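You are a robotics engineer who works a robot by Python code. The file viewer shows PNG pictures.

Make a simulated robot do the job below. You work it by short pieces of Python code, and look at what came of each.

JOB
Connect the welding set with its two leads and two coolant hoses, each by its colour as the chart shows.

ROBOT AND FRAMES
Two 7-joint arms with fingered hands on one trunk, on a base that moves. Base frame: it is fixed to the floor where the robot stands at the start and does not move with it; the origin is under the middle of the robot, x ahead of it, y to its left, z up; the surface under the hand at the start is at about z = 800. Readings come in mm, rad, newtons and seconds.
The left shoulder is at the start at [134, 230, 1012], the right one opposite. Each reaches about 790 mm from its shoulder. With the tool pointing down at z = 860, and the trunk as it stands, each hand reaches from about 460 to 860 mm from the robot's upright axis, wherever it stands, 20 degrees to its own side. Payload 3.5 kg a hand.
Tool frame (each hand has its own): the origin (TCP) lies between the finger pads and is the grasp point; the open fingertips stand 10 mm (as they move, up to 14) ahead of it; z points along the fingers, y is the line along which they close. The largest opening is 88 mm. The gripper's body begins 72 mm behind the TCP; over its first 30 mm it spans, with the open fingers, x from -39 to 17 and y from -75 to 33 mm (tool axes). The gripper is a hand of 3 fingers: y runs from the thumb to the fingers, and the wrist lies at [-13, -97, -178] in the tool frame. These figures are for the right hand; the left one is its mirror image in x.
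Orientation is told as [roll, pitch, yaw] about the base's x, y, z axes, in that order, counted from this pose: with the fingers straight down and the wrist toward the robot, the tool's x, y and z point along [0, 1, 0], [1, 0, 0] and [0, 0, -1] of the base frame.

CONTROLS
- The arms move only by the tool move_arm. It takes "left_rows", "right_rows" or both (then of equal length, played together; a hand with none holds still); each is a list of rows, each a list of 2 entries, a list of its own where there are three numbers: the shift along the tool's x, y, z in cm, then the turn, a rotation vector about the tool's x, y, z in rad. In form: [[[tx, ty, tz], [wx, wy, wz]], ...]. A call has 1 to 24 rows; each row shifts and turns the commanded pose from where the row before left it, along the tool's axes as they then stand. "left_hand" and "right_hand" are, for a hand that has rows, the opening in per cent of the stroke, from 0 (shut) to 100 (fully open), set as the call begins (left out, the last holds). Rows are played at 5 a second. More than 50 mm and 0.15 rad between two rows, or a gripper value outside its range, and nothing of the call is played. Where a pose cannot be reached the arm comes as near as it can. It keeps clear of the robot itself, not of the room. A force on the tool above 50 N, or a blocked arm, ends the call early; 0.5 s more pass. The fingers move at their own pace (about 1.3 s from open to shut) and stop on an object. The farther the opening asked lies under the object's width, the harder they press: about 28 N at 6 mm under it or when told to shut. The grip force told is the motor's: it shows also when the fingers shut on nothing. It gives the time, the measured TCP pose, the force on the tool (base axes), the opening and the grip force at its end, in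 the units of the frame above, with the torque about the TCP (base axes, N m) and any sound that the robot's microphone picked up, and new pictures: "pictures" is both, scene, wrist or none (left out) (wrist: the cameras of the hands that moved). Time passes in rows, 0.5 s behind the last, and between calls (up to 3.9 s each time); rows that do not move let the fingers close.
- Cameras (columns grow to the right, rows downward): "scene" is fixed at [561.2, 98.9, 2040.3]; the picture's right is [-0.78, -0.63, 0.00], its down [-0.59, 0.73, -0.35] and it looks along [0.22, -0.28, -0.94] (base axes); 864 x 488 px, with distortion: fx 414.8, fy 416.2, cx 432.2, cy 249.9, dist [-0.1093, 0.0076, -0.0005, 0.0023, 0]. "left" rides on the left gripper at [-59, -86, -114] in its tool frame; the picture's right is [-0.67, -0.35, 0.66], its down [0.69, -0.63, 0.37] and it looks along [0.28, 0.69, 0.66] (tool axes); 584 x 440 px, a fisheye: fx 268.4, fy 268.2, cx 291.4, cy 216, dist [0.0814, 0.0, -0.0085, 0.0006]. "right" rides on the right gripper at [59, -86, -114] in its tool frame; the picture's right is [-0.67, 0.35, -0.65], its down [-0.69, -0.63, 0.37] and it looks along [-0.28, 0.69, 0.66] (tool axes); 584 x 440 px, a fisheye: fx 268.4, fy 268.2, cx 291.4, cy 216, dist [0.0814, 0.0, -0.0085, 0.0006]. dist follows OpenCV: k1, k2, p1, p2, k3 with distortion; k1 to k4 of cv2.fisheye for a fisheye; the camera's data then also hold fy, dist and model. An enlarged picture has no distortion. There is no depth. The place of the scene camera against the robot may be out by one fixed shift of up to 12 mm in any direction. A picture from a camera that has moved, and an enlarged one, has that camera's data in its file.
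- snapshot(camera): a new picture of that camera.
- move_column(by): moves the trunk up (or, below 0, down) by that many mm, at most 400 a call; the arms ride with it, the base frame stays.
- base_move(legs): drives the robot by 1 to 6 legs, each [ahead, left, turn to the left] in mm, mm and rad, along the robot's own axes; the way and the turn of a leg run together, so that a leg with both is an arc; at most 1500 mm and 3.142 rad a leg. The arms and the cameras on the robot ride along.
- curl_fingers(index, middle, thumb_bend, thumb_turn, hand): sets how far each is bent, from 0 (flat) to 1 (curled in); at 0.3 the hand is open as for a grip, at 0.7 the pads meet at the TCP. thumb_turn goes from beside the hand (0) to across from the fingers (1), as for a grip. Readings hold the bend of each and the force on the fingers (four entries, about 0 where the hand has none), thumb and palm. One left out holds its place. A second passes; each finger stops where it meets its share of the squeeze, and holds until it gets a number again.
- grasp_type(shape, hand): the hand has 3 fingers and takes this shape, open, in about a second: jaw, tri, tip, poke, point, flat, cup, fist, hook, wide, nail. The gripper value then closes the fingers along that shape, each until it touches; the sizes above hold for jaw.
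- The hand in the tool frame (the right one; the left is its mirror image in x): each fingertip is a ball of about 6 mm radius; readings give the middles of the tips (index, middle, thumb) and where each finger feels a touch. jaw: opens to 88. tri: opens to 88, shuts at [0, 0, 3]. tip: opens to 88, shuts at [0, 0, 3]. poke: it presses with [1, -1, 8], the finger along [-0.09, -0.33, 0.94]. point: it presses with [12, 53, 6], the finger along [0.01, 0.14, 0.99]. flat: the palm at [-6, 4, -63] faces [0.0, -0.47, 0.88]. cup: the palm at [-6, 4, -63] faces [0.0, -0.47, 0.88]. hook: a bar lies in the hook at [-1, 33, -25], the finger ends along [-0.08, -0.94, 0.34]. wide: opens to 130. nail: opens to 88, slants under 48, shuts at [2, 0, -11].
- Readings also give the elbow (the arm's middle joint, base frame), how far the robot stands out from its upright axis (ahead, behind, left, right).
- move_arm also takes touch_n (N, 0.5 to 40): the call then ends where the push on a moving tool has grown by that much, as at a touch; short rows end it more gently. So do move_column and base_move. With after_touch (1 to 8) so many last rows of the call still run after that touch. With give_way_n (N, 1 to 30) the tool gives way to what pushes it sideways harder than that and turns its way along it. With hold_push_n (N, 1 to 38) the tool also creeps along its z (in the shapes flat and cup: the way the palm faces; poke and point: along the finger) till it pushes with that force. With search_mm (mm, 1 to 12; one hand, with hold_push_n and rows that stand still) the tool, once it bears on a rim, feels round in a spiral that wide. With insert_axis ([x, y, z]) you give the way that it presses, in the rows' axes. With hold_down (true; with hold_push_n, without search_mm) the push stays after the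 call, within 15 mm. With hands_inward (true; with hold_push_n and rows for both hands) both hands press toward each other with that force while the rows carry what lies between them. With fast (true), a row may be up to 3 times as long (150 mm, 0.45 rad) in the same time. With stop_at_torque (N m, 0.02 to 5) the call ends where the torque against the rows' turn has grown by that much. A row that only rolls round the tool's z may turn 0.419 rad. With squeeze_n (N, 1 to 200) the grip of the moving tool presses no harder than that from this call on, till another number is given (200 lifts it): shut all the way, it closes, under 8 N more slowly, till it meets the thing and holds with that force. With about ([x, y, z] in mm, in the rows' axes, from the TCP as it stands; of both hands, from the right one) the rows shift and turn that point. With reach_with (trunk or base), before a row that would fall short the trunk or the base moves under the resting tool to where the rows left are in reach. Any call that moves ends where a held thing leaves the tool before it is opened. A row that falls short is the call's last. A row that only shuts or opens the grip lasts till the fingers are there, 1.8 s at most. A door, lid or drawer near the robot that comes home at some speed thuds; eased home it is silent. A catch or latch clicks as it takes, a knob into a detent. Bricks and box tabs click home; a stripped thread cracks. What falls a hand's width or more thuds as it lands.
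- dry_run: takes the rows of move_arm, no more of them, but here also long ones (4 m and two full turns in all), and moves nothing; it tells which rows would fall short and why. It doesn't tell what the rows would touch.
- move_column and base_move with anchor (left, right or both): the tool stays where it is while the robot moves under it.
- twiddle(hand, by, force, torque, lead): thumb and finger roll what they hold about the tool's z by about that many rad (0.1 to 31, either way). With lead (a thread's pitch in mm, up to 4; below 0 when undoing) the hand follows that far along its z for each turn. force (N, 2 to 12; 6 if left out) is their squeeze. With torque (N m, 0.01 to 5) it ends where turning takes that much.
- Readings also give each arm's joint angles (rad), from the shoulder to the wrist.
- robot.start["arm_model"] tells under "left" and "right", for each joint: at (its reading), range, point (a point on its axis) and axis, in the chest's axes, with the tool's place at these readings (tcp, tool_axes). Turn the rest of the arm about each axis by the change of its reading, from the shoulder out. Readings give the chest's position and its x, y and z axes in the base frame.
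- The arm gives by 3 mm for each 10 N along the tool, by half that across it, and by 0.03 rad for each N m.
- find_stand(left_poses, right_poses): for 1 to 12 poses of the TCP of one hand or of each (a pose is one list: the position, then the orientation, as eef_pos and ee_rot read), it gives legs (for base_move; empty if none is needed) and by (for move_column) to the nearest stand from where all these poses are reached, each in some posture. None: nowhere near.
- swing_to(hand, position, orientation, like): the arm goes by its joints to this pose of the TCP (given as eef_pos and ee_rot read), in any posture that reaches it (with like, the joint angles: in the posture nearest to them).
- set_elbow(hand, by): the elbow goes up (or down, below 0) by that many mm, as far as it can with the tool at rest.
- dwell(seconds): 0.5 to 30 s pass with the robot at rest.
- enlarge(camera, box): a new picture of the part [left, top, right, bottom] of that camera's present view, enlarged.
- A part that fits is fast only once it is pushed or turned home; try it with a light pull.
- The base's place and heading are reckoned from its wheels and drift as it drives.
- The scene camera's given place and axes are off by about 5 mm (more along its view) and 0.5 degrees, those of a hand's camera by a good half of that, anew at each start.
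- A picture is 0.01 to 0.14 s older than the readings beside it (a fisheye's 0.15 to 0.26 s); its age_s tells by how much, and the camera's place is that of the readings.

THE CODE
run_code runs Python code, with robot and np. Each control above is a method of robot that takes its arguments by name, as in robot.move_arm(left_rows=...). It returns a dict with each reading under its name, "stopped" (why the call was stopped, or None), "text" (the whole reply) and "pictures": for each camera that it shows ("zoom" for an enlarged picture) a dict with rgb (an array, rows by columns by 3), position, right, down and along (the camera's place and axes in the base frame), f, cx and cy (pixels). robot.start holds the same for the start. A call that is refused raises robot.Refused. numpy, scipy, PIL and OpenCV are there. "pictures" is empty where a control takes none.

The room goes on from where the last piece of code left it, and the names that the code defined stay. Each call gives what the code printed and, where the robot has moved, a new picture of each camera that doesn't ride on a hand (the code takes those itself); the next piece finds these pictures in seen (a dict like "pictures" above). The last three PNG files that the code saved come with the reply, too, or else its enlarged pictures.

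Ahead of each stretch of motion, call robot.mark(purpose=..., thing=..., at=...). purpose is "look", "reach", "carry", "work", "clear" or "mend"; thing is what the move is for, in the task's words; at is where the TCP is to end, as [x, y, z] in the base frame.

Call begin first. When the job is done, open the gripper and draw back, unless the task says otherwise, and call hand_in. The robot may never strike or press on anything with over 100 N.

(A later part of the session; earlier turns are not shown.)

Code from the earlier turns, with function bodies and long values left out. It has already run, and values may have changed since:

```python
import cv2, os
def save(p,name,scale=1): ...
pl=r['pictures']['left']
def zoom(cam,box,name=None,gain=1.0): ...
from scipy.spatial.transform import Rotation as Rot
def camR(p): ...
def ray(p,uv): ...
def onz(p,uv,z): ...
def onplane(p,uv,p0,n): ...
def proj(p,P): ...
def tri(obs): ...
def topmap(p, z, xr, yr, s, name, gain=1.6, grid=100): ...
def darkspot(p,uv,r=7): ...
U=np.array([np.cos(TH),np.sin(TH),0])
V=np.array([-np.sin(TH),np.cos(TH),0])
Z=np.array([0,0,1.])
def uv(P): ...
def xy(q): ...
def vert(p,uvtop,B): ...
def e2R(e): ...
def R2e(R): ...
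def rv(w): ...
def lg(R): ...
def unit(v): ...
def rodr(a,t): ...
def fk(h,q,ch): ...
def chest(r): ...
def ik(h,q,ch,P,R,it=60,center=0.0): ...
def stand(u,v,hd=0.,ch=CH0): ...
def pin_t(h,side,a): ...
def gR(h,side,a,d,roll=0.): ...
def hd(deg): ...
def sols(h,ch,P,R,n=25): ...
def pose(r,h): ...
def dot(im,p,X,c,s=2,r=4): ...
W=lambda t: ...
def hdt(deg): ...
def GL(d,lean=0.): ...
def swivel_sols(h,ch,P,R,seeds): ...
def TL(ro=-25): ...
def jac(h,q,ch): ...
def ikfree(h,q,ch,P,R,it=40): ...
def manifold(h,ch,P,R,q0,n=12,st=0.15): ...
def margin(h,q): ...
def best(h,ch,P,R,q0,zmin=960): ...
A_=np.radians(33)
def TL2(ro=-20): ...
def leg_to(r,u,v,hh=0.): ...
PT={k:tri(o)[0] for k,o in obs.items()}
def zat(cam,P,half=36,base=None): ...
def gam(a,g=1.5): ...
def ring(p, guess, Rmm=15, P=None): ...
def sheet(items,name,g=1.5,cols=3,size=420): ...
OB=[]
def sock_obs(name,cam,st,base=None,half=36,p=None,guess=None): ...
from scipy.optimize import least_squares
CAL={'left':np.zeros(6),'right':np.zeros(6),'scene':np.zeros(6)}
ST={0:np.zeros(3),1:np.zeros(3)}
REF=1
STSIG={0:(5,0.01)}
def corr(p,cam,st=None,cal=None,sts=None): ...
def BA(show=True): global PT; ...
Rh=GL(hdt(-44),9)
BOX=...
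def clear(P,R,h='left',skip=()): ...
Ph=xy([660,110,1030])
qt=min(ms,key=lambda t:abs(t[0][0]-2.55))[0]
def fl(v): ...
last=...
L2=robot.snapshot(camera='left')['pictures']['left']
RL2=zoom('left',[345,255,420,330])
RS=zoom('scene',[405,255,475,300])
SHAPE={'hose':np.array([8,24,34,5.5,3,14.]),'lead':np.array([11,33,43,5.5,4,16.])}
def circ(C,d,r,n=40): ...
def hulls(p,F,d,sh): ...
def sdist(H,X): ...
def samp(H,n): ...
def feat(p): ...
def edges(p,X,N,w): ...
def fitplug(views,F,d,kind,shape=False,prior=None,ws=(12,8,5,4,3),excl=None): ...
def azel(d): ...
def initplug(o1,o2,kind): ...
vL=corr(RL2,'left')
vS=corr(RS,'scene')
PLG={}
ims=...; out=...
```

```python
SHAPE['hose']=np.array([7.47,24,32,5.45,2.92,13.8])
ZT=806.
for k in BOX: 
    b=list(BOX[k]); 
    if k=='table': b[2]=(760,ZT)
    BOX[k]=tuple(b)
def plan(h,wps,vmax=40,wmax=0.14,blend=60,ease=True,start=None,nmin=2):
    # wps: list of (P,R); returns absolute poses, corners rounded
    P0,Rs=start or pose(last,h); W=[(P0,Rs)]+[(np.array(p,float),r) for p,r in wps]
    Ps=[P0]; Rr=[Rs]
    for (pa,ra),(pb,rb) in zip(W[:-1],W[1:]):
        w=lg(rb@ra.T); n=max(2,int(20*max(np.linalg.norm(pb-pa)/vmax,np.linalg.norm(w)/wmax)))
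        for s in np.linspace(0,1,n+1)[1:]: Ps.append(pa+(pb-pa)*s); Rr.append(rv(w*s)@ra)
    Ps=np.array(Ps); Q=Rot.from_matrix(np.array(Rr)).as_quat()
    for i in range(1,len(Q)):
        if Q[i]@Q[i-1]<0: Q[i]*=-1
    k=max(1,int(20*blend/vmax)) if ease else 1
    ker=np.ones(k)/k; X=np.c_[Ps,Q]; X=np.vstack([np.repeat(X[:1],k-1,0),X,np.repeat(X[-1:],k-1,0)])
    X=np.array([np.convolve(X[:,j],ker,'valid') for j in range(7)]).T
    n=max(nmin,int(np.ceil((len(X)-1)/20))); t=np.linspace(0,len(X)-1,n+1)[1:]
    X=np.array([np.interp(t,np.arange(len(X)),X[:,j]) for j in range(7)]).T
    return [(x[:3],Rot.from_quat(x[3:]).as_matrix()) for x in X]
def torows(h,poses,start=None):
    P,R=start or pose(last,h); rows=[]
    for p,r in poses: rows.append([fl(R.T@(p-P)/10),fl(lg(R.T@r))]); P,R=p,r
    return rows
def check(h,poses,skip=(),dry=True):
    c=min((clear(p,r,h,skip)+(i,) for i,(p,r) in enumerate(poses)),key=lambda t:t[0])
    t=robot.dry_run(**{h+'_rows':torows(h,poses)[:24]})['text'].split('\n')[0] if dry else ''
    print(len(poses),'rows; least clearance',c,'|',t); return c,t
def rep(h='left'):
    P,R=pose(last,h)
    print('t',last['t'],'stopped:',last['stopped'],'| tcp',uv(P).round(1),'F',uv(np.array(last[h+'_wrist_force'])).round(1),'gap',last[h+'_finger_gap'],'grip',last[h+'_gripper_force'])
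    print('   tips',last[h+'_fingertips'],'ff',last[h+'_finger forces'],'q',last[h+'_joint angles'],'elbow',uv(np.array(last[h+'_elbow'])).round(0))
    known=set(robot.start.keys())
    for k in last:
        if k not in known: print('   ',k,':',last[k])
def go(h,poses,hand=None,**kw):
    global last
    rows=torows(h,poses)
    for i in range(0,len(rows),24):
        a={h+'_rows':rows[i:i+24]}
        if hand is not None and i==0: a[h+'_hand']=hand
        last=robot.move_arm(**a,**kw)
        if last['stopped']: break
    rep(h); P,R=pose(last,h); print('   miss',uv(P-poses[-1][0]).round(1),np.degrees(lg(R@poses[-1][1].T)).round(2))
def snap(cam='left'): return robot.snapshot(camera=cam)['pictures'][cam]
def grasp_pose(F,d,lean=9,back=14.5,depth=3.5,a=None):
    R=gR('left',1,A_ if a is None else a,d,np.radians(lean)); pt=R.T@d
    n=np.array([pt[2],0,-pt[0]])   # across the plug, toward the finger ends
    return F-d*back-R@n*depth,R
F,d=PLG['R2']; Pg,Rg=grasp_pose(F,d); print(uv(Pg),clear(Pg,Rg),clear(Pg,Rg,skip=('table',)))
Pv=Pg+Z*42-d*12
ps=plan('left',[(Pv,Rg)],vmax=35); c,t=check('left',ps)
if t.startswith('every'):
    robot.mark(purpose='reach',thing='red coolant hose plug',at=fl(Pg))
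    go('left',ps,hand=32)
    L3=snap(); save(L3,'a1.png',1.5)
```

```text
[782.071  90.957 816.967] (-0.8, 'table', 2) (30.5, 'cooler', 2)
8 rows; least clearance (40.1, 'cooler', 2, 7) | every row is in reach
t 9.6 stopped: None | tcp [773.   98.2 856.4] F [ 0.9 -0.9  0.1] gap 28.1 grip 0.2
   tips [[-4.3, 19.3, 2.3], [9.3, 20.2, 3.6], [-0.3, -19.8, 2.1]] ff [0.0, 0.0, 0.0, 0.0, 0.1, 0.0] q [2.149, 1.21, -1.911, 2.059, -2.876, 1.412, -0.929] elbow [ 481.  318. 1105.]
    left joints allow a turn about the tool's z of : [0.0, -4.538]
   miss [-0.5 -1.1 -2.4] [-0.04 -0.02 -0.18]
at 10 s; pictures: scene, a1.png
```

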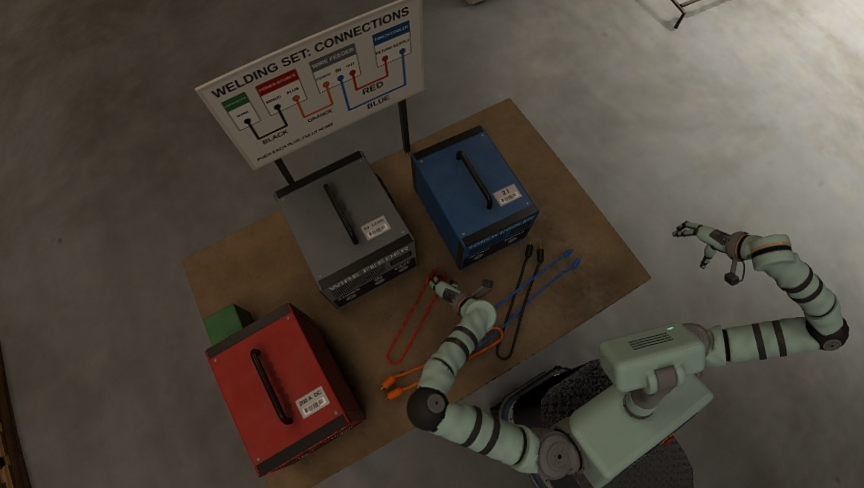

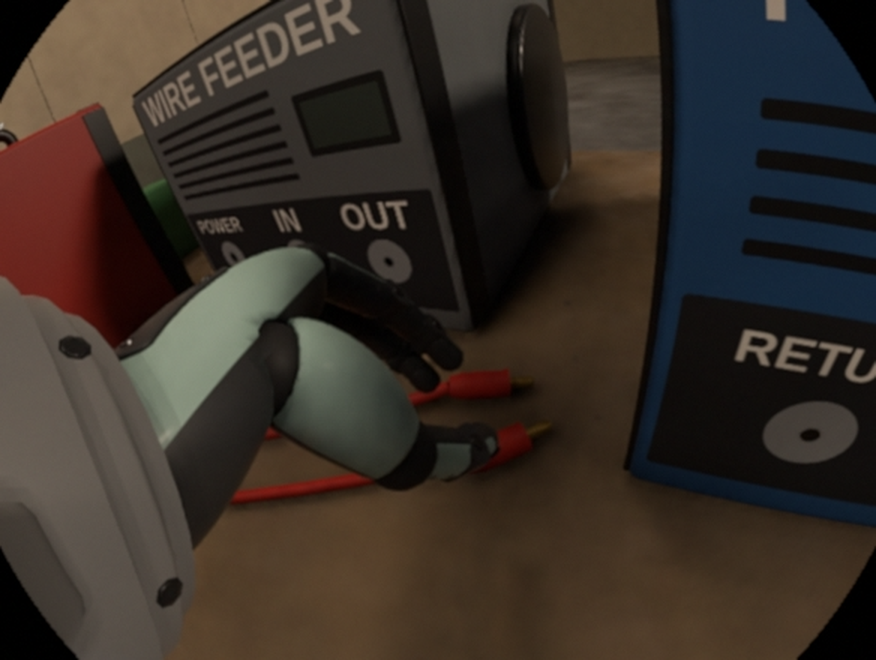

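```python
def hole(p,e):
    c=np.array(e[0]); g=cv2.GaussianBlur(p['rgb'].astype(np.float32),(0,0),0.8)[:,:,2]
    m=np.zeros(g.shape,np.uint8); cv2.ellipse(m,(e[0],(e[1][0]*0.5,e[1][1]*0.5),e[2]),1,-1); m=m>0
    hi=np.median(g[m]); lo=g[m].min(); w=np.clip((hi-g)/(hi-lo)-0.3,0,0.3)*m
    yy,xx=np.mgrid[:g.shape[0],:g.shape[1]]; return (float((w*xx).sum()/w.sum()),float((w*yy).sum()/w.sum()))
_ring=ring
def ring(p,guess,Rmm=17,P=None):
    e=_ring(p,guess,Rmm,P); return (hole(p,e),e[1],e[2])
for i,o in enumerate(OB):
    if o[0] in ('POWER','IN','OUT','RETURN','SUPPLY'):
        e=ring(o[3],o[4],P=PT[o[0]]); 
        if np.hypot(*(np.array(e[0])-o[4]))<4: OB[i]=o[:4]+(e[0],)
        else: print('kept',o[0],o[1])
ims=[sock_obs(n,'left',1,L3,50) for n in ('OUT','RETURN')]
sheet(ims,'a1.png',cols=4)
BA()
RL3=zoom('left',[270,215,390,335]); sheet([RL3],'a2.png',1.8)
out=[]
for n in ('R2','R1'):
    views=[corr(RL2,'left'),corr(RS,'scene')]
    F,d,s,ims,e=fitplug(views,*PLG[n],'hose'); print(n,uv(F),azel(d),e)
    views=[corr(RL2,'left'),corr(RL3,'left'),corr(RS,'scene')]
    F,d,s,ims,e=fitplug(views,F,d,'hose',excl=(lambda vi,X:(X[:,0]<310)&(vi==1)) if n=='R2' else None); PLG[n]=(F,d); print(n,uv(F),azel(d),e); out.append(ims[1])
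sheet(out,'a3.png',1.8)
```

```text
kept SUPPLY left
left [-1.  -0.6  0.3] [-0.03  0.08 -0.02] sd [1.  1.1 2. ] [0.12 0.12 0.13]
right [ 0.4 -0.5  0.4] [0.11 0.29 0.  ] sd [2.  1.9 1.9] [0.17 0.19 0.15]
scene [-3.4  3.5 -1. ] [-0.16 -0.21  0.09] sd [6.  6.9 4.3] [0.32 0.28 0.16]
stand 0 [-1.8 -0. ] 0.38
BLtip   [ 632.2 -323.   811.8] sd [1.9 1.6 3. ] [0.4, 0.2, 0.3]
BUtip   [ 667.1 -317.2  809.1] sd [1.9 1.6 2.9] [0.7, 0.6, 0.4]
IN      [863.6 268.3 859.5] sd [2.4 1.1 2.1] [0.0, 0.3, 0.1, 0.2]
K1tip   [ 753.3 -212.5  812.6] sd [2.1 1.3 2.5] [0.7, 0.5, 0.4]
K2tip   [ 729.3 -230.4  815.6] sd [2.  1.3 2.5] [0.4, 0.3, 0.3]
OUT     [863.9 188.3 859. ] sd [2.2 1.  1.8] [0.2, 0.1, 0.2, 0.4, 0.4]
POWER   [863.3 363.1 859.9] sd [2.7 1.4 2.2] [0.1, 0.5, 0.2, 0.6]
RETURN  [784.3 -26.5 858.8] sd [1.9 0.9 1.8] [0.1, 0.3, 0.7, 0.5, 0.5, 0.5, 0.4]
SUPPLY  [ 778.3 -146.4  859.3] sd [2.  1.1 2. ] [0.3, 1.1, 0.2, 0.3, 0.9]
R2 [794.492  81.809 812.01 ] (-43.9, 0.9) 0.05045260418111608
R2 [794.518  81.819 811.576] (-43.8, 0.1) 0.06627551366794732
R1 [825.112 100.999 811.977] (-62.4, -8.7) 0.05978911439286942
R1 [825.316 101.01  811.221] (-62.3, -8.5) 0.15093334430919667
at 10 s; pictures: a1.png, a2.png, a3.png
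```

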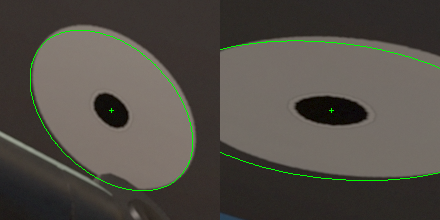

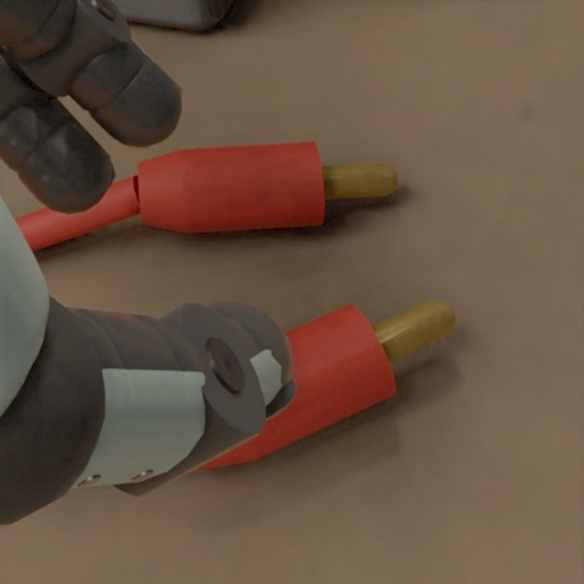

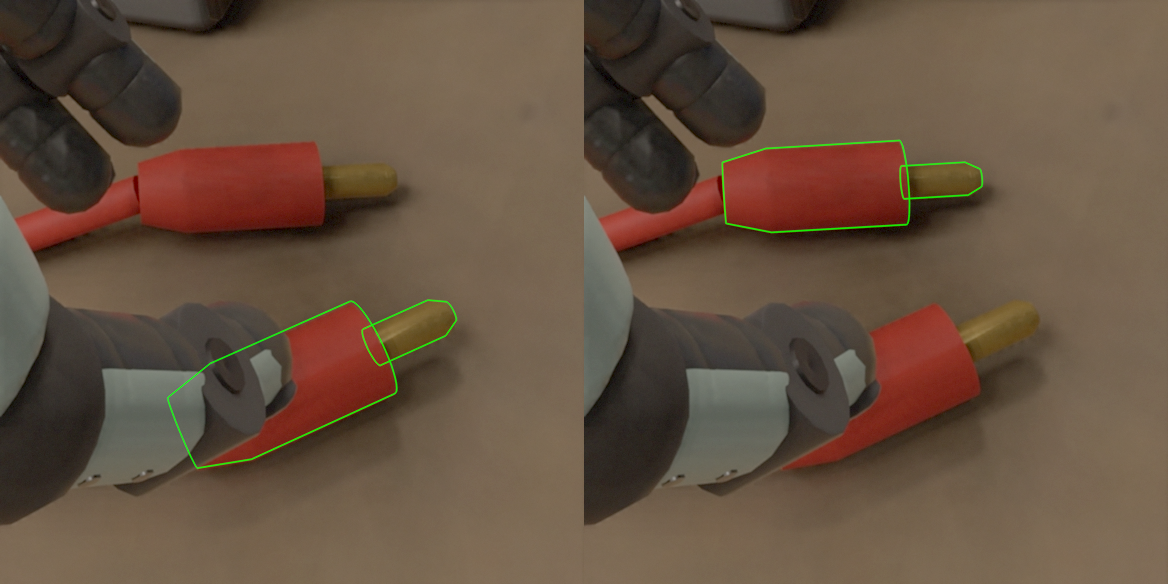

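```python
F,d=PLG['R2']; Pg,Rg=grasp_pose(F,d,lean=11,back=15.5,depth=4.5); print(uv(Pg))
ps=plan('left',[(Pg+Z*14,Rg),(Pg-Z*2.5,Rg)],vmax=8,blend=8); c,t=check('left',ps,skip=('table',))
if t.startswith('every'):
    go('left',ps,hand=27,touch_n=2.5)
    P,R=pose(last,'left'); print('tips',uv(P+np.array(last['left_fingertips'])@R.T))
    g=zoom('left',[240,200,360,320]); F2,d2,s,ims,e=fitplug([corr(g,'left')],F,d,'hose',ws=(0.5,),prior=lambda F_,d_:np.r_[(F_-F)*100,(d_-d)*1000]); sheet(ims,'a1.png',1.8)
```

```text
[782.737  91.938 815.971]
7 rows; least clearance (31.6, 'cooler', 2, 4) | every row is in reach
t 12.0 stopped: None | tcp [782.5  91.3 813.7] F [0.3 0.3 0.7] gap 22.2 grip 0.1
   tips [[-4.6, 17.5, 4.6], [8.9, 17.7, 3.7], [-0.6, -19.3, 3.1]] ff [0.0, 0.0, 0.0, 0.0, 0.3, 0.1] q [2.388, 0.977, -2.342, 1.998, -2.857, 1.23, -0.541] elbow [ 503.  252. 1140.]
    left_touch : [None, None, [4.2, -19.8, 10.1]]
    left joints allow a turn about the tool's z of : [0.0, -6.283]
   miss [-0.2 -0.6  0.2] [ 0.15  0.26 -0.34]
tips [[799.233  99.392 815.641]
 [791.746 108.665 809.232]
 [771.161  76.511 807.835]]
at 12 s; pictures: scene, a1.png
```

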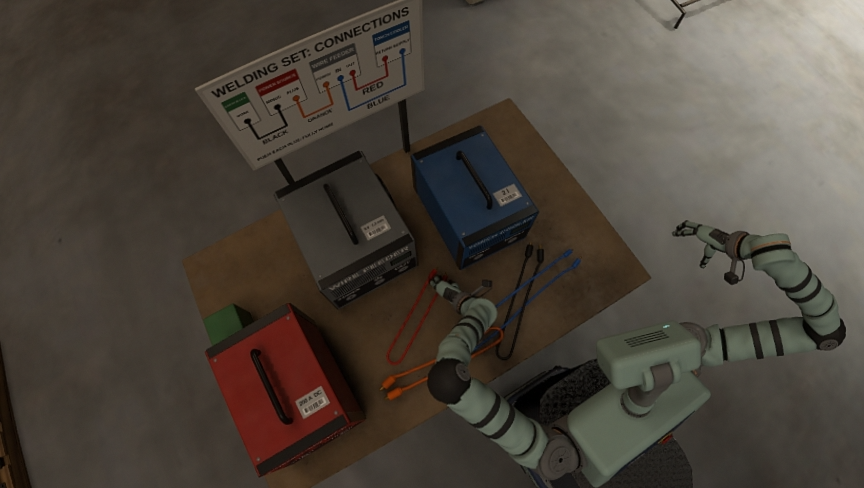

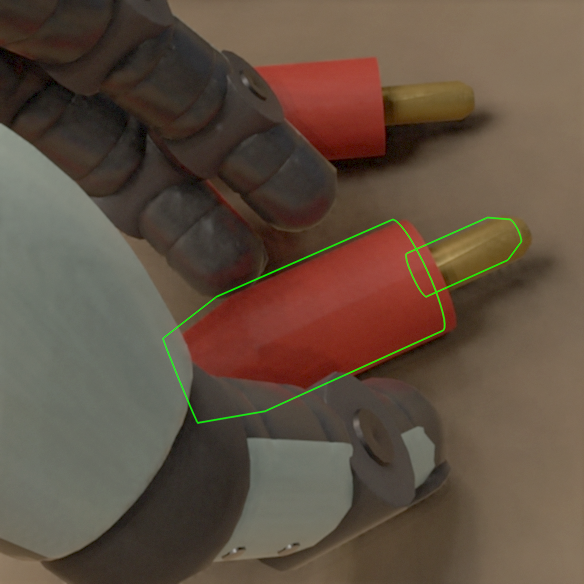

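```python
P,R=pose(last,'left'); print('touch',uv(P+R@np.array([4.2,-19.8,10.1])))
RL4=g
def plug_obs(n,p,cam,st,kind,F,d,excl=None,ws=(12,8,5,4,3),sd=3.0):
    v=corr(p,cam,st); F2,d2,s,ims,e=fitplug([v],F,d,kind,excl=excl,ws=ws,prior=lambda F_,d_:np.r_[(F_-F)/sd,(d_-d)/0.03])
    OB.append((n,cam,st,p,proj(v,F2)[0])); return F2,d2,ims[0],e
out=[]
for n,lst in [('R2',[(RL2,'left',None),(RL3,'left',lambda vi,X:X[:,0]<310),(RL4,'left',lambda vi,X:(X[:,0]<200)|((X[:,1]>365)&(X[:,0]<400))),(RS,'scene',None)]),('R1',[(RL2,'left',None),(RL3,'left',None),(RL4,'left',lambda vi,X:X[:,0]<330),(RS,'scene',None)])]:
    for p,cam,ex in lst:
        F2,d2,im,e=plug_obs(n+'F',p,cam,1 if cam=='left' else -1,'hose',*PLG[n],excl=ex); print(n,uv(F2),azel(d2),round(e,2))
        if p is RL4: out.append(im)
BA()
sheet(out,'a1.png',1.8)
```

```text
touch [771.759  77.467 799.408]
R2 [793.401  81.609 813.708] (-43.2, -0.2) 0.05
R2 [794.403  81.842 811.257] (-43.1, 0.5) 0.05
R2 [795.056  80.511 811.45 ] (-43.1, -0.4) 0.06
R2 [794.688  81.686 810.78 ] (-43.9, -0.0) 0.0
R1 [823.654 100.641 813.958] (-61.9, -9.1) 0.02
R1 [824.888 100.988 811.34 ] (-61.9, -8.9) 0.05
R1 [826.276  99.969 810.487] (-62.1, -8.7) 0.07
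R1 [825.873 100.607 809.074] (-62.3, -9.0) 0.13
left [-1.5 -0.7  0.9] [-0.03  0.14 -0.05] sd [0.9 1.1 2. ] [0.11 0.11 0.13]
right [ 0.6 -0.8  0.5] [ 0.09  0.3  -0.03] sd [2.  1.9 1.9] [0.17 0.19 0.15]
scene [-3.4  4.9 -2.7] [-0.08 -0.25  0.09] sd [6.  6.8 4. ] [0.3  0.27 0.16]
stand 0 [-2.1  0.5] 0.37
BLtip   [ 632.8 -323.1  811.1] sd [1.8 1.5 2.9] [0.4, 0.2, 0.3]
BUtip   [ 667.8 -317.3  808.4] sd [1.9 1.5 2.9] [0.7, 0.6, 0.3]
IN      [864.7 269.1 858.4] sd [2.3 1.1 2. ] [0.0, 0.3, 0.0, 0.2]
K1tip   [ 754.2 -212.5  811.8] sd [2.  1.2 2.4] [0.6, 0.5, 0.4]
K2tip   [ 730.1 -230.5  814.9] sd [2.  1.3 2.5] [0.4, 0.3, 0.3]
OUT     [864.7 189.1 858.3] sd [2.  0.9 1.8] [0.3, 0.2, 0.2, 0.3, 0.5]
POWER   [864.4 364.2 858.7] sd [2.5 1.4 2.1] [0.1, 0.5, 0.1, 0.4]
R1F     [826.6 101.4 809.9] sd [2.  0.8 2. ] [0.3, 0.7, 0.7, 0.2]
R2F     [795.8  82.2 810.1] sd [1.9 0.8 2.1] [0.2, 0.7, 0.7, 0.2]
RETURN  [785.  -26.3 858.1] sd [1.8 0.9 1.8] [0.1, 0.4, 0.7, 0.5, 0.5, 0.5, 0.4]
SUPPLY  [ 779.  -146.3  858.8] sd [1.9 1.1 2. ] [0.3, 1.1, 0.1, 0.3, 0.9]
at 12 s; pictures: a1.png
```

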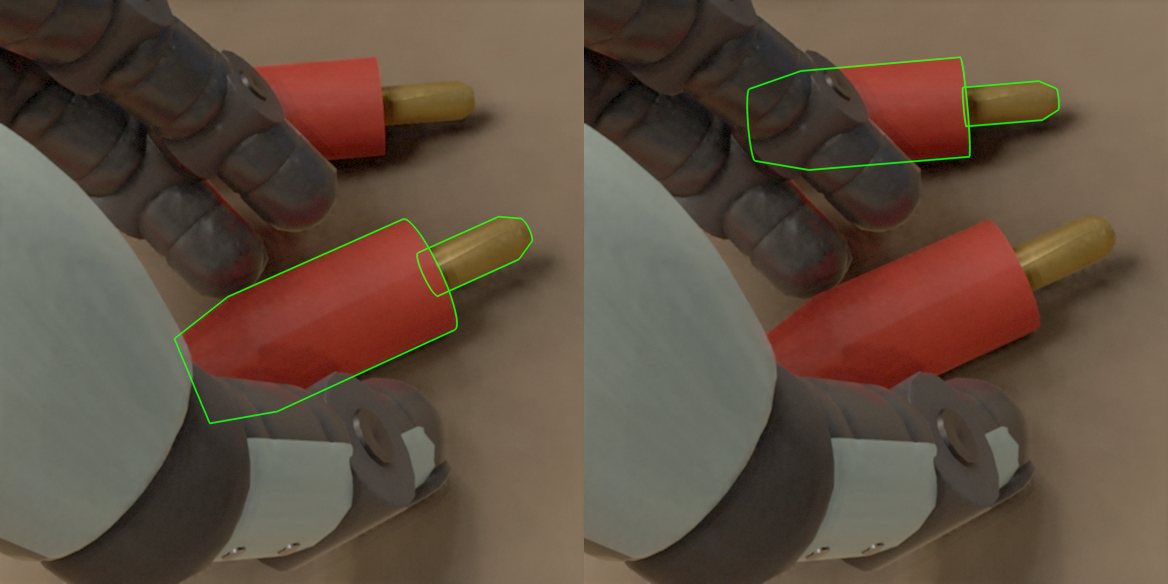

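```python
ZT=800.; b=list(BOX['table']); b[2]=(760,ZT); BOX['table']=tuple(b)
ZPRI={'R2F':(807.3,0.5)}
def BA(show=True):
    names=sorted({o[0] for o in OB if sum(x[0]==o[0] for x in OB)>1}); ob=[o for o in OB if o[0] in names]
    sk=[s for s in ST if s!=REF]
    for n in names:
        if n not in PT: PT[n]=tri([(corr(o[3],o[1],o[2]),o[4]) for o in ob if o[0]==n])[0]
    dc=[ray(o[3],o[4])[0]@camR(o[3]) for o in ob]
    def un(x):
        cal={c:x[6*i:6*i+6] for i,c in enumerate(('left','right','scene'))}; sts={s:x[18+3*i:21+3*i] for i,s in enumerate(sk)}
        k=18+3*len(sk); return cal,sts,{n:x[k+3*i:k+3*i+3] for i,n in enumerate(names)}
    def res(x,raw=False):
        cal,sts,pt=un(x); r=[]
        for o,d in zip(ob,dc):
            q=corr(o[3],o[1],o[2],cal,sts); v=(pt[o[0]]-q['position'])@camR(q); D=np.linalg.norm(v); e=v-d*(v@d)/(d@d)
            r.append(e if raw else e/(np.hypot(0.35,D*(0.0004 if o[1]=='scene' else 0.0012))))
        if raw: return r
        for c in cal: r.append(cal[c]/(np.r_[[9]*3,[0.009]*3] if c=='scene' else np.r_[[2.5]*3,[0.005]*3]))
        for s in sk: r.append(sts[s]/np.array([STSIG[s][0],STSIG[s][0],STSIG[s][1]]))
        for n,(z,s) in ZPRI.items():
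            if n in pt: r.append([(pt[n][2]-z)/s])
        return np.concatenate(r)
    x0=np.r_[CAL['left'],CAL['right'],CAL['scene'],np.concatenate([ST[s] for s in sk]),np.concatenate([PT[n] for n in names])]
    sol=least_squares(res,x0,x_scale='jac',loss='soft_l1',f_scale=2); cal,sts,pt=un(sol.x); CAL.update(cal); ST.update(sts); PT.update(pt)
    sd=un(np.sqrt(np.diag(np.linalg.inv(sol.jac.T@sol.jac)))); rr=res(sol.x,True)
    if show:
        for c in cal: print(c,cal[c][:3].round(1),np.degrees(cal[c][3:]).round(2),'sd',sd[0][c][:3].round(1))
        for s in sk: print('stand',s,sts[s][:2].round(1),np.degrees(sts[s][2]).round(2))
        for n in names:
            if show is True or n in show: print(n.ljust(7),uv(pt[n]).round(1),'sd',sd[2][n].round(1),[round(float(np.linalg.norm(e)),1) for o,e in zip(ob,rr) if o[0]==n])
BA()
F=PT['R2F']; d=hdt(-43.3); P,R=pose(last,'left')
def tipsrel(F,d,h='left'):
    P,R=pose(last,h); T_=P+np.array(last[h+'_fingertips'])@R.T-F; up=unit(Z-d*(d@Z)); return np.c_[T_@d,T_@np.cross(up,d),T_@up].round(1)
print('tips (along, left, up) from the plug face',tipsrel(F,d),'plug in tool',R.T@(F-P),R.T@d)
```

```text
left [-1.   0.1  2.7] [ 0.02  0.12 -0.04] sd [0.8 0.9 1.5]
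right [ 0.  -0.9  1.2] [ 0.05  0.29 -0.02] sd [1.9 1.9 1.8]
scene [-3.2  5.3 -2.7] [-0.05 -0.32  0.14] sd [6.  6.8 4.1]
stand 0 [-1.9  0.3] 0.37
BLtip   [ 633.8 -322.8  808.8] sd [1.7 1.5 2.4] [0.4, 0.2, 0.3]
BUtip   [ 668.8 -317.   806.2] sd [1.8 1.5 2.4] [0.7, 0.6, 0.3]
IN      [866.2 270.1 856.6] sd [1.8 1.1 1.4] [0.0, 0.3, 0.1, 0.2]
K1tip   [ 755.3 -212.1  809.9] sd [1.8 1.2 1.9] [0.6, 0.5, 0.4]
K2tip   [ 731.2 -230.   812.9] sd [1.8 1.3 2. ] [0.4, 0.3, 0.3]
OUT     [866.2 189.9 856.5] sd [1.6 0.9 1.2] [0.3, 0.1, 0.3, 0.4, 0.5]
POWER   [866.  365.4 856.9] sd [2.  1.3 1.6] [0.1, 0.4, 0.1, 0.4]
R1F     [828.1 102.1 807.8] sd [1.6 0.8 1.2] [0.3, 0.7, 0.7, 0.2]
R2F     [797.5  83.  807.4] sd [1.3 0.8 0.5] [0.3, 0.7, 0.6, 0.4]
RETURN  [786.  -25.7 856.4] sd [1.7 0.9 1.4] [0.2, 0.5, 0.8, 0.5, 0.6, 0.5, 0.5]
SUPPLY  [ 780.1 -145.8  857. ] sd [1.8 1.1 1.5] [0.2, 1.1, 0.1, 0.2, 0.9]
tips (along, left, up) from the plug face [[-10.   13.2   8.2]
 [-21.8  14.8   1.8]
 [-14.7 -22.7   0.4]] plug in tool [-10.137   3.189  14.847] [-0.839  0.015  0.545]
at 12 s; pictures: none, as the robot has not moved
```

```python
A_=np.radians(32)
TIPS=np.array([[-4.6,17.5,3.6],[9.0,17.7,3.7],[-0.5,-18.8,2.9]])
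def grasp2(F,d,lean=7,back=15.5,zt=8.0,zm=6.5,a=None,tips=TIPS,deepest=2.5):
    R=gR('left',1,A_ if a is None else a,d,np.radians(lean)); pt=R.T@d; n=R@np.array([pt[2],0,-pt[0]])
    for depth in np.arange(deepest,12,0.1):
        P=F-d*back-n*depth; T_=P+tips@R.T
        if T_[2,2]>=ZT+zt and T_[1,2]>=ZT+zm: break
    print('depth',round(depth,1),'tip z',(T_[:,2]-ZT).round(1))
    return P,R
Pg,Rg=grasp2(F,d); print(uv(Pg))
ps=plan('left',[(Pg,Rg)],vmax=5,wmax=0.05,blend=3); check('left',ps,skip=('table',))
go('left',ps,touch_n=4)
print(tipsrel(F,d))
```

```text
depth 5.1 tip z [14.   6.8  8. ]
[785.78   93.131 812.506]
2 rows; least clearance (30.8, 'cooler', 6, 1) | every row is in reach
t 12.9 stopped: None | tcp [786.8  96.4 814.4] F [0.3 0.1 0.6] gap 22.2 grip 0.1
   tips [[-4.6, 17.5, 4.6], [8.9, 17.7, 3.7], [-0.3, -17.9, 2.9]] ff [0.0, 0.0, 0.1, 0.0, 0.1, 0.0] q [2.382, 0.998, -2.32, 1.963, -2.756, 1.164, -0.579] elbow [ 500.  257. 1137.]
    left joints allow a turn about the tool's z of : [0.0, -6.283]
   miss [1.1 3.3 1.9] [-0.04 -0.39  0.22]
[[-10.7  20.1   7.8]
 [-22.6  21.1   1.4]
 [-15.1 -14.9   2.4]]
at 13 s; pictures: scene
```

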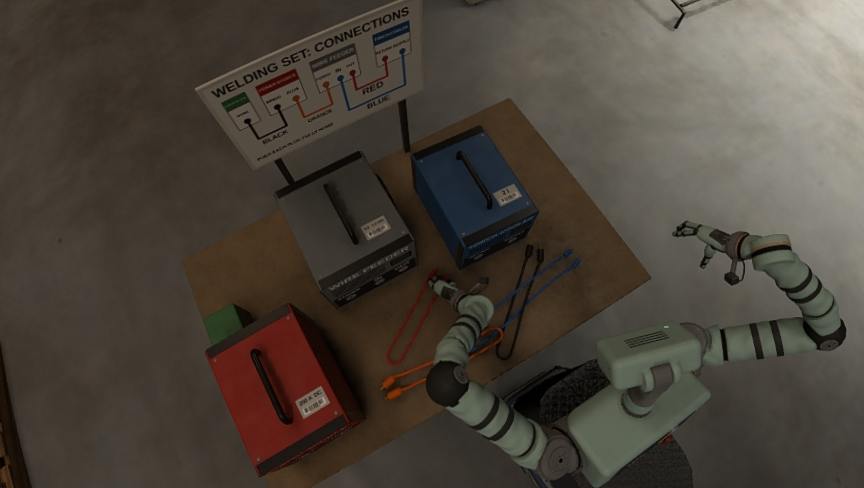

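```python
go('left',[(Pg,Rg)],touch_n=4)
print(tipsrel(F,d))
P,R=pose(last,'left')
if np.linalg.norm(P-Pg)<1.8:
    last=robot.move_arm(left_rows=[[[0,0,0],[0,0,0]]],left_hand=0); rep(); print(tipsrel(F,d))
    G1=zoom('left',[240,200,360,320]); sheet([G1],'a1.png',1.8)
```

```text
t 13.7 stopped: None | tcp [785.1  91.2 812.6] F [-0.4  0.2  2.2] gap 22.3 grip 0.1
   tips [[-4.6, 17.5, 4.6], [8.4, 19.1, 3.9], [-0.3, -17.9, 2.9]] ff [0.0, 2.4, 0.1, 0.0, 0.2, 0.0] q [2.382, 0.991, -2.314, 1.963, -2.737, 1.164, -0.588] elbow [ 506.  256. 1139.]
    left_touch : [None, [12.2, 16.9, 10.0], None]
    left joints allow a turn about the tool's z of : [0.0, -6.283]
   miss [-0.6 -2.   0.1] [0.15 0.15 0.1 ]
[[ -8.3  15.1   5.8]
 [-19.7  17.4  -0.2]
 [-12.8 -20.    0.7]]
at 14 s; pictures: scene
```

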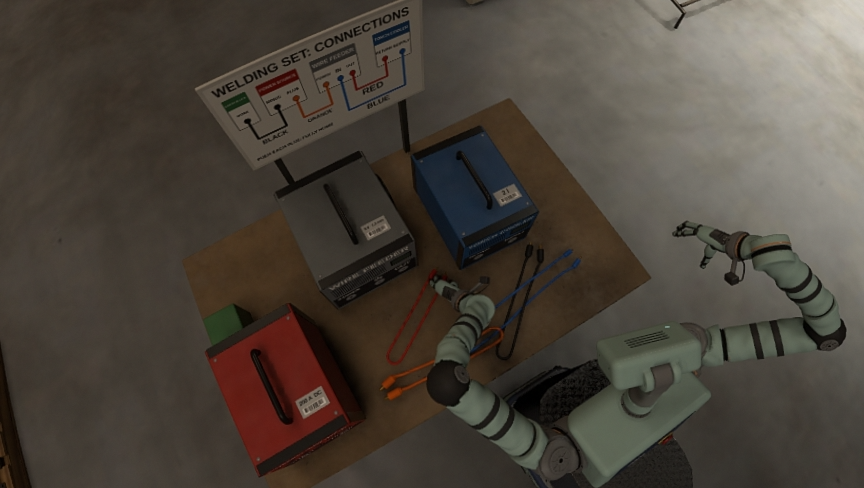

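```python
r=robot.snapshot(camera='left'); print(r.keys()); print(r['text'][:300])
p=r['pictures']['left']
Pc,Rc=np.array(L3['position']),camR(L3)
P,R=pose(last,'left')
CT=R.T@(np.array(p['position'])-P); print('cam in tool',CT)
CRt=np.array([unit([-0.67,-0.35,0.66]),unit([0.69,-0.63,0.37]),unit([0.28,0.69,0.66])]).T
P0_,R0_=pose(robot.start,'left'); print(R0_.T@(pl['position']-P0_)); print(R0_.T@camR(pl)); print(R.T@camR(p))
g=zoom('left',[240,200,360,320]); v=corr(g,'left')
F2,d2,s,ims,e=fitplug([v],F,d,'hose',excl=lambda vi,X:(X[:,0]<200)|((X[:,1]>365)&(X[:,0]<400)),prior=lambda F_,d_:np.r_[(F_[2]-807.4)/0.3,d_[2]/0.02]); print(uv(F2),azel(d2),e,tipsrel(F2,d2)); sheet(ims,'a1.png',1.8)
```

```text
dict_keys(['stopped', 'text', 'taken', 'pictures'])
taken
cam in tool [ -60.24   -84.433 -114.356]
[ -57.287  -84.213 -113.373]
[[-0.67   0.685  0.286]
 [-0.348 -0.631  0.693]
 [ 0.655  0.365  0.661]]
[[-0.669  0.686  0.286]
 [-0.349 -0.63   0.694]
 [ 0.656  0.365  0.661]]
[797.666  81.759 809.817] (-43.1, -0.6) 0.06325732183272822 [[ -9.2  15.8   3.3]
 [-20.6  18.2  -2.8]
 [-13.8 -19.2  -1.8]]
at 14 s; pictures: a1.png
```

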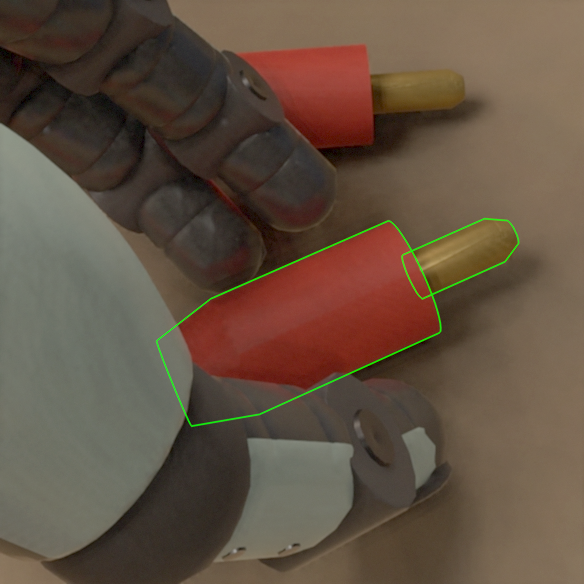

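```python
CNOM=np.array([-59,-86,-114.]); CROT=R0_.T@camR(pl)
def campose(h='left'):
    p=snap(h); R=pose(last,h)[1]; return np.array(p['position'])-R@(CNOM*([1,1,1] if h=='left' else [-1,1,1])),R
CMD={'left':campose()}
def torows(h,poses,start=None):
    P,R=start or CMD[h]; rows=[]
    for p,r in poses: rows.append([fl(R.T@(p-P)/10),fl(lg(R.T@r))]); P,R=p,r
    return rows
_plan=plan
def plan(h,wps,start=None,**kw): return _plan(h,wps,start=start or CMD[h],**kw)
def go(h,poses,hand=None,resync=False,**kw):
    global last
    rows=torows(h,poses)
    for i in range(0,len(rows),24):
        a={h+'_rows':rows[i:i+24]}
        if hand is not None and i==0: a[h+'_hand']=hand
        last=robot.move_arm(**a,**kw)
        if last['stopped']: break
    rep(h); P,R=campose(h); print('   miss cam',uv(P-poses[-1][0]).round(1),'read',uv(pose(last,h)[0]-poses[-1][0]).round(1),np.degrees(lg(R@poses[-1][1].T)).round(2))
    CMD[h]=(P,R) if (last['stopped'] or resync or 'hold_push_n' in kw) else poses[-1]
P,R=CMD['left']
go('left',[(P-d*1.8+Z*0.2,R)])
go('left',[CMD['left']],hand=0)
G1=zoom('left',[240,200,360,320]); sheet([G1],'a1.png',1.8)
```

```text
t 14.3 stopped: None | tcp [781.4  92.4 813.6] F [ 1.1 -1.1  2. ] gap 22.5 grip 0.1
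   tips [[-4.6, 17.5, 4.6], [8.8, 17.6, 2.6], [-0.6, -17.9, 2.9]] ff [0.0, 1.5, 0.0, 0.0, 0.6, 0.1] q [2.384, 0.995, -2.316, 1.97, -2.74, 1.168, -0.586] elbow [ 504.  254. 1141.]
    left_touch : [None, [11.7, 16.0, 9.5], [4.2, -19.9, 10.4]]
    left joints allow a turn about the tool's z of : [0.0, -6.283]
   miss cam [-1.5 -1.2 -0.4] read [-4.  -0.4 -0.3] [ 0.15  0.07 -0.04]
t 15.0 stopped: None | tcp [782.   92.8 813.8] F [2.1 1.6 7. ] gap 5.6 grip 5.0
   tips [[-4.7, 10.7, 3.8], [9.4, 11.8, 4.2], [0.5, -12.0, 2.8]] ff [1.6, 6.8, 0.0, 0.1, 1.9, 0.0] q [2.386, 0.997, -2.316, 1.969, -2.74, 1.168, -0.588] elbow [ 504.  254. 1141.]
    left_mean force : [0.81, 0.22, 3.6]
    left_touch : [[-3.6, 5.9, 5.9], [11.6, 9.8, 9.8], [1.8, -7.3, 5.2]]
    right_mean force : [0.18, 0.03, 0.0]
    left joints allow a turn about the tool's z of : [0.0, -6.283]
   miss cam [-2.8 -0.8  0.1] read [-3.4 -0.  -0.1] [ 0.05 -0.1   0.11]
at 15 s; pictures: scene, a1.png
```

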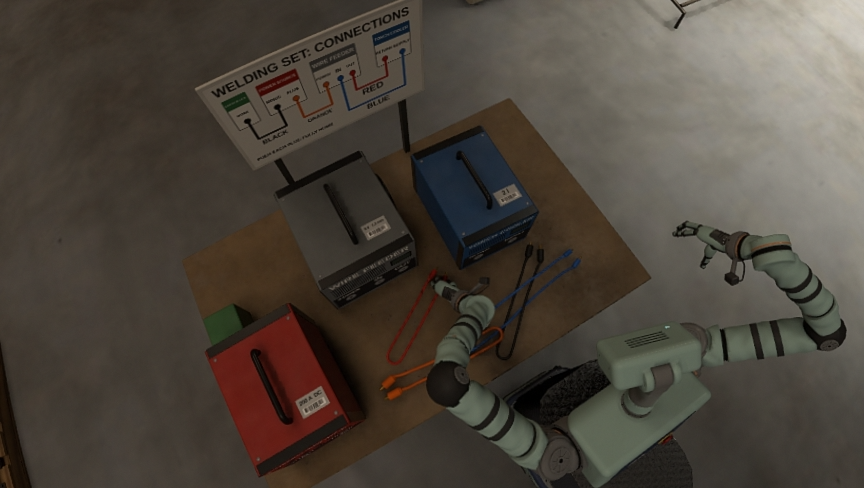

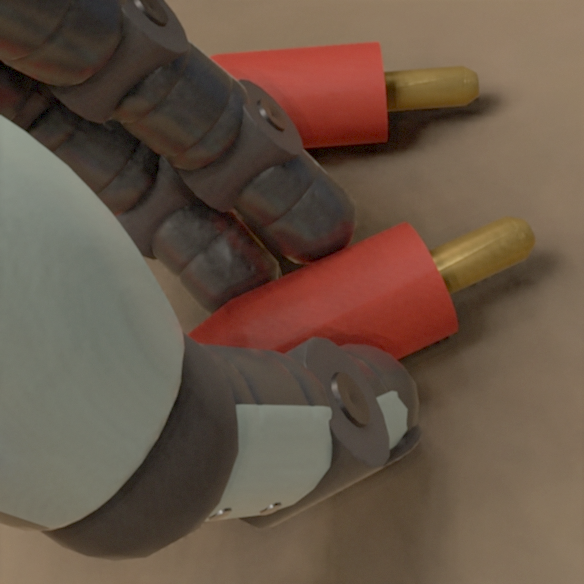

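```python
P,R=CMD['left']
robot.mark(purpose='carry',thing='red coolant hose plug to RETURN',at=fl(PT['RETURN']-U*15))
go('left',[(P+Z*1,R),(P+Z*2,R),(P+Z*5,R),(P+Z*11,R),(P+Z*20,R)])
print(last['left_bend'])
G1=zoom('left',[240,200,360,320]); sheet([G1],'a1.png',1.8)
```

```text
t 16.5 stopped: None | tcp [782.8  92.4 831.2] F [-0.   0.1  0.2] gap 4.7 grip 16.7
   tips [[-8.7, -1.1, 0.0], [11.7, 13.9, 3.6], [-1.0, -4.1, -0.5]] ff [0.1, 10.7, 0.0, 0.0, 16.5, 0.0] q [2.429, 1.018, -2.311, 1.976, -2.686, 1.159, -0.635] elbow [ 496.  259. 1148.]
    left_touch : [None, [9.6, 11.2, 3.6], [-1.3, -0.9, 2.3]]
    left joints allow a turn about the tool's z of : [0.175, -6.283]
   miss cam [-1.9 -0.6 -1.7] read [-2.6 -0.4 -2.7] [0.   0.26 0.01]
[0.73, 0.62, 0.69, 1.0]
at 17 s; pictures: scene, a1.png
```

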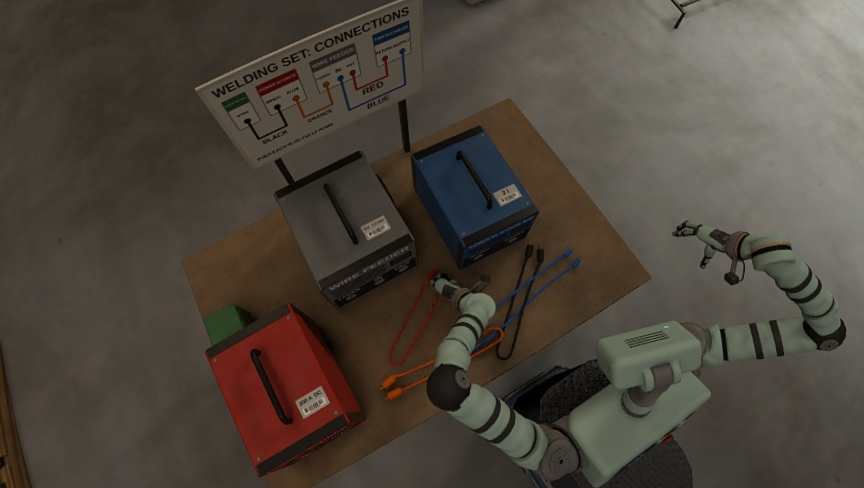

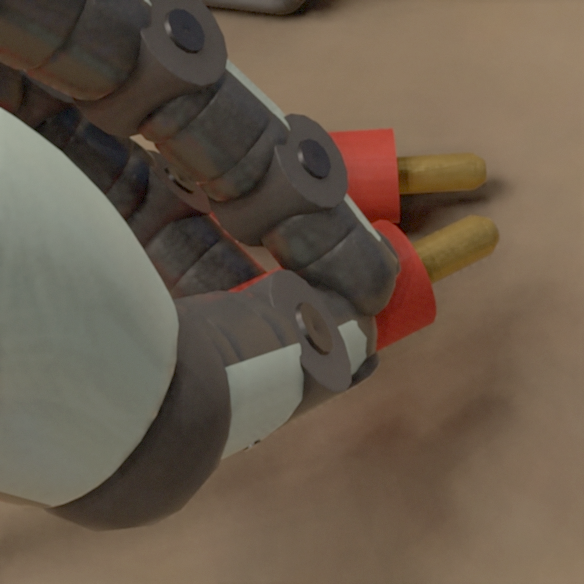

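```python
P,R=CMD['left']
robot.mark(purpose='mend',thing='red coolant hose plug',at=fl(P-Z*17))
go('left',[(P-Z*7,R),(P-Z*13,R),(P-Z*16.5,R)],touch_n=3)
P,R=CMD['left']
Rn=gR('left',1,np.radians(12),hdt(-46),np.radians(4))
ps=[(P,R),(P,R),(P+Z*2,R)]+plan('left',[(P+Z*30+xy([3,0,0]),Rn)],start=(P+Z*2,R),vmax=12,wmax=0.1,blend=12)
check('left',ps,skip=('table',))
go('left',ps,hand=30)
RL5=zoom('left',[250,210,390,350]); RS5=zoom('scene',[405,255,475,300]); sheet([RL5],'a1.png',1.8); sheet([RS5],'a2.png',1.8)
```

```text
t 18.2 stopped: stopped in row 3 (left hand): the force on the tool changed by as much as was asked; the commanded pose now lies on the row's line, as far along as the tool got | tcp [782.2  91.8 818.2] F [ 0.3 -0.7  3.6] gap 1.7 grip 17.7
   tips [[-4.7, -0.9, 1.1], [10.8, 13.7, 4.8], [1.5, -4.0, 1.7]] ff [0.0, 9.8, 0.0, 0.0, 0.0, 0.1] q [2.393, 1.004, -2.309, 1.974, -2.73, 1.171, -0.602] elbow [ 502.  257. 1144.]
    left_touch : [None, [11.3, 10.1, 5.6], None]
    left joints allow a turn about the tool's z of : [0.0, -6.283]
    stopped in row 3 (left hand) : the force on the tool changed by as much as was asked; the commanded pose now lies on the row's line, as far along as the tool got
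   miss cam [-2.7 -1.3 -0.1] read [-3.3 -1.   0.8] [-0.   -0.   -0.06]
8 rows; least clearance (18.4, 'cooler', 7, 7) | every row is in reach
t 22.0 stopped: None | tcp [786.5  93.4 846.6] F [0.  0.2 0.2] gap 27.7 grip 0.2
   tips [[-5.5, 18.4, 2.5], [9.0, 18.2, 3.3], [0.7, -20.6, 1.6]] ff [0.0, 0.0, 0.1, 0.0, 0.1, 0.0] q [2.464, 0.939, -2.232, 1.768, -2.224, 1.25, -1.253] elbow [ 504.  232. 1161.]
    left joints allow a turn about the tool's z of : [1.222, -4.712]
   miss cam [ 2.4  1.  -0.4] read [ 0.8  1.9 -0.7] [-0.03 -0.15  0.19]
at 22 s; pictures: scene, a1.png, a2.png
```

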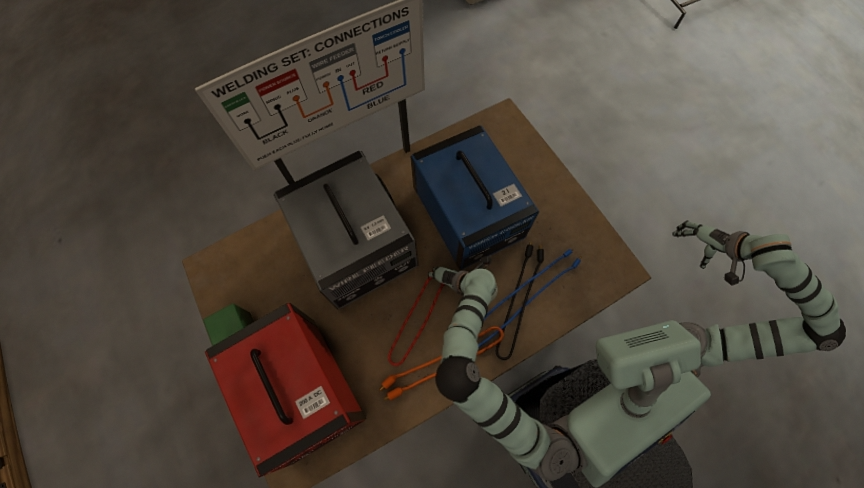

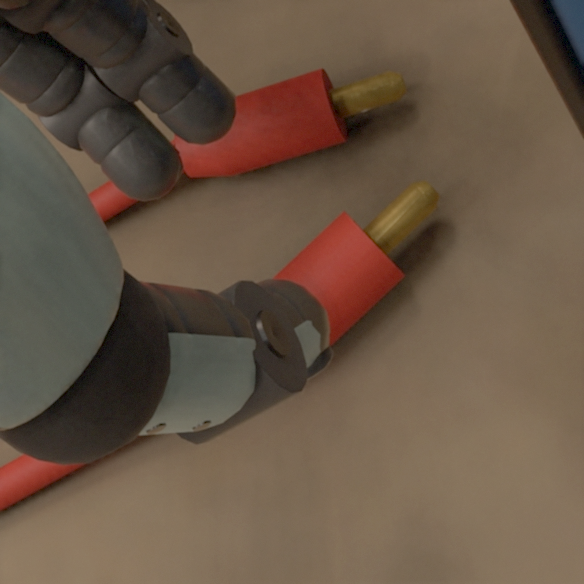

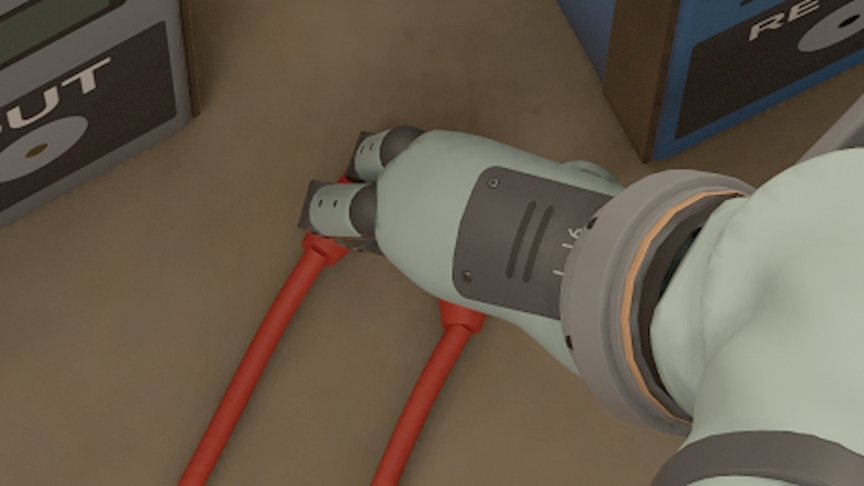

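```python
vL=corr(RL5,'left'); vS=corr(RS5,'scene')
F=onz(vL,(376,246),807.5); d=unit(onz(vL,(431,190),807.5)-F); print(uv(F),azel(d))
F,d,s,ims,e=fitplug([vL,vS],F,d,'hose',excl=lambda vi,X:(X[:,0]<290)|((X[:,1]>300)&(X[:,0]<345)) if vi==0 else (X[:,1]<308),prior=lambda F_,d_:np.r_[(F_[2]-807.5)/0.1]); print(uv(F),azel(d),e)
sheet(ims,'a1.png',1.8); PLG['R2']=(F,d)
F1,d1,s,ims,e=fitplug([vL],PT['R1F'],PLG['R1'][1],'hose',excl=lambda vi,X:(X[:,0]<245),prior=lambda F_,d_:np.r_[(F_[2]-807.5)/0.1]); print('R1',uv(F1),uv(PT['R1F']),azel(d1),e)
```

```text
[801.239  85.705 807.5  ] (-33.3, 0.0)
[801.822  86.239 807.506] (-36.0, 1.5) 0.05065839499972275
R1 [828.931 101.755 807.506] [828.061 102.143 807.827] (-61.2, -9.1) 0.04212224290227246
at 22 s; pictures: a1.png
```

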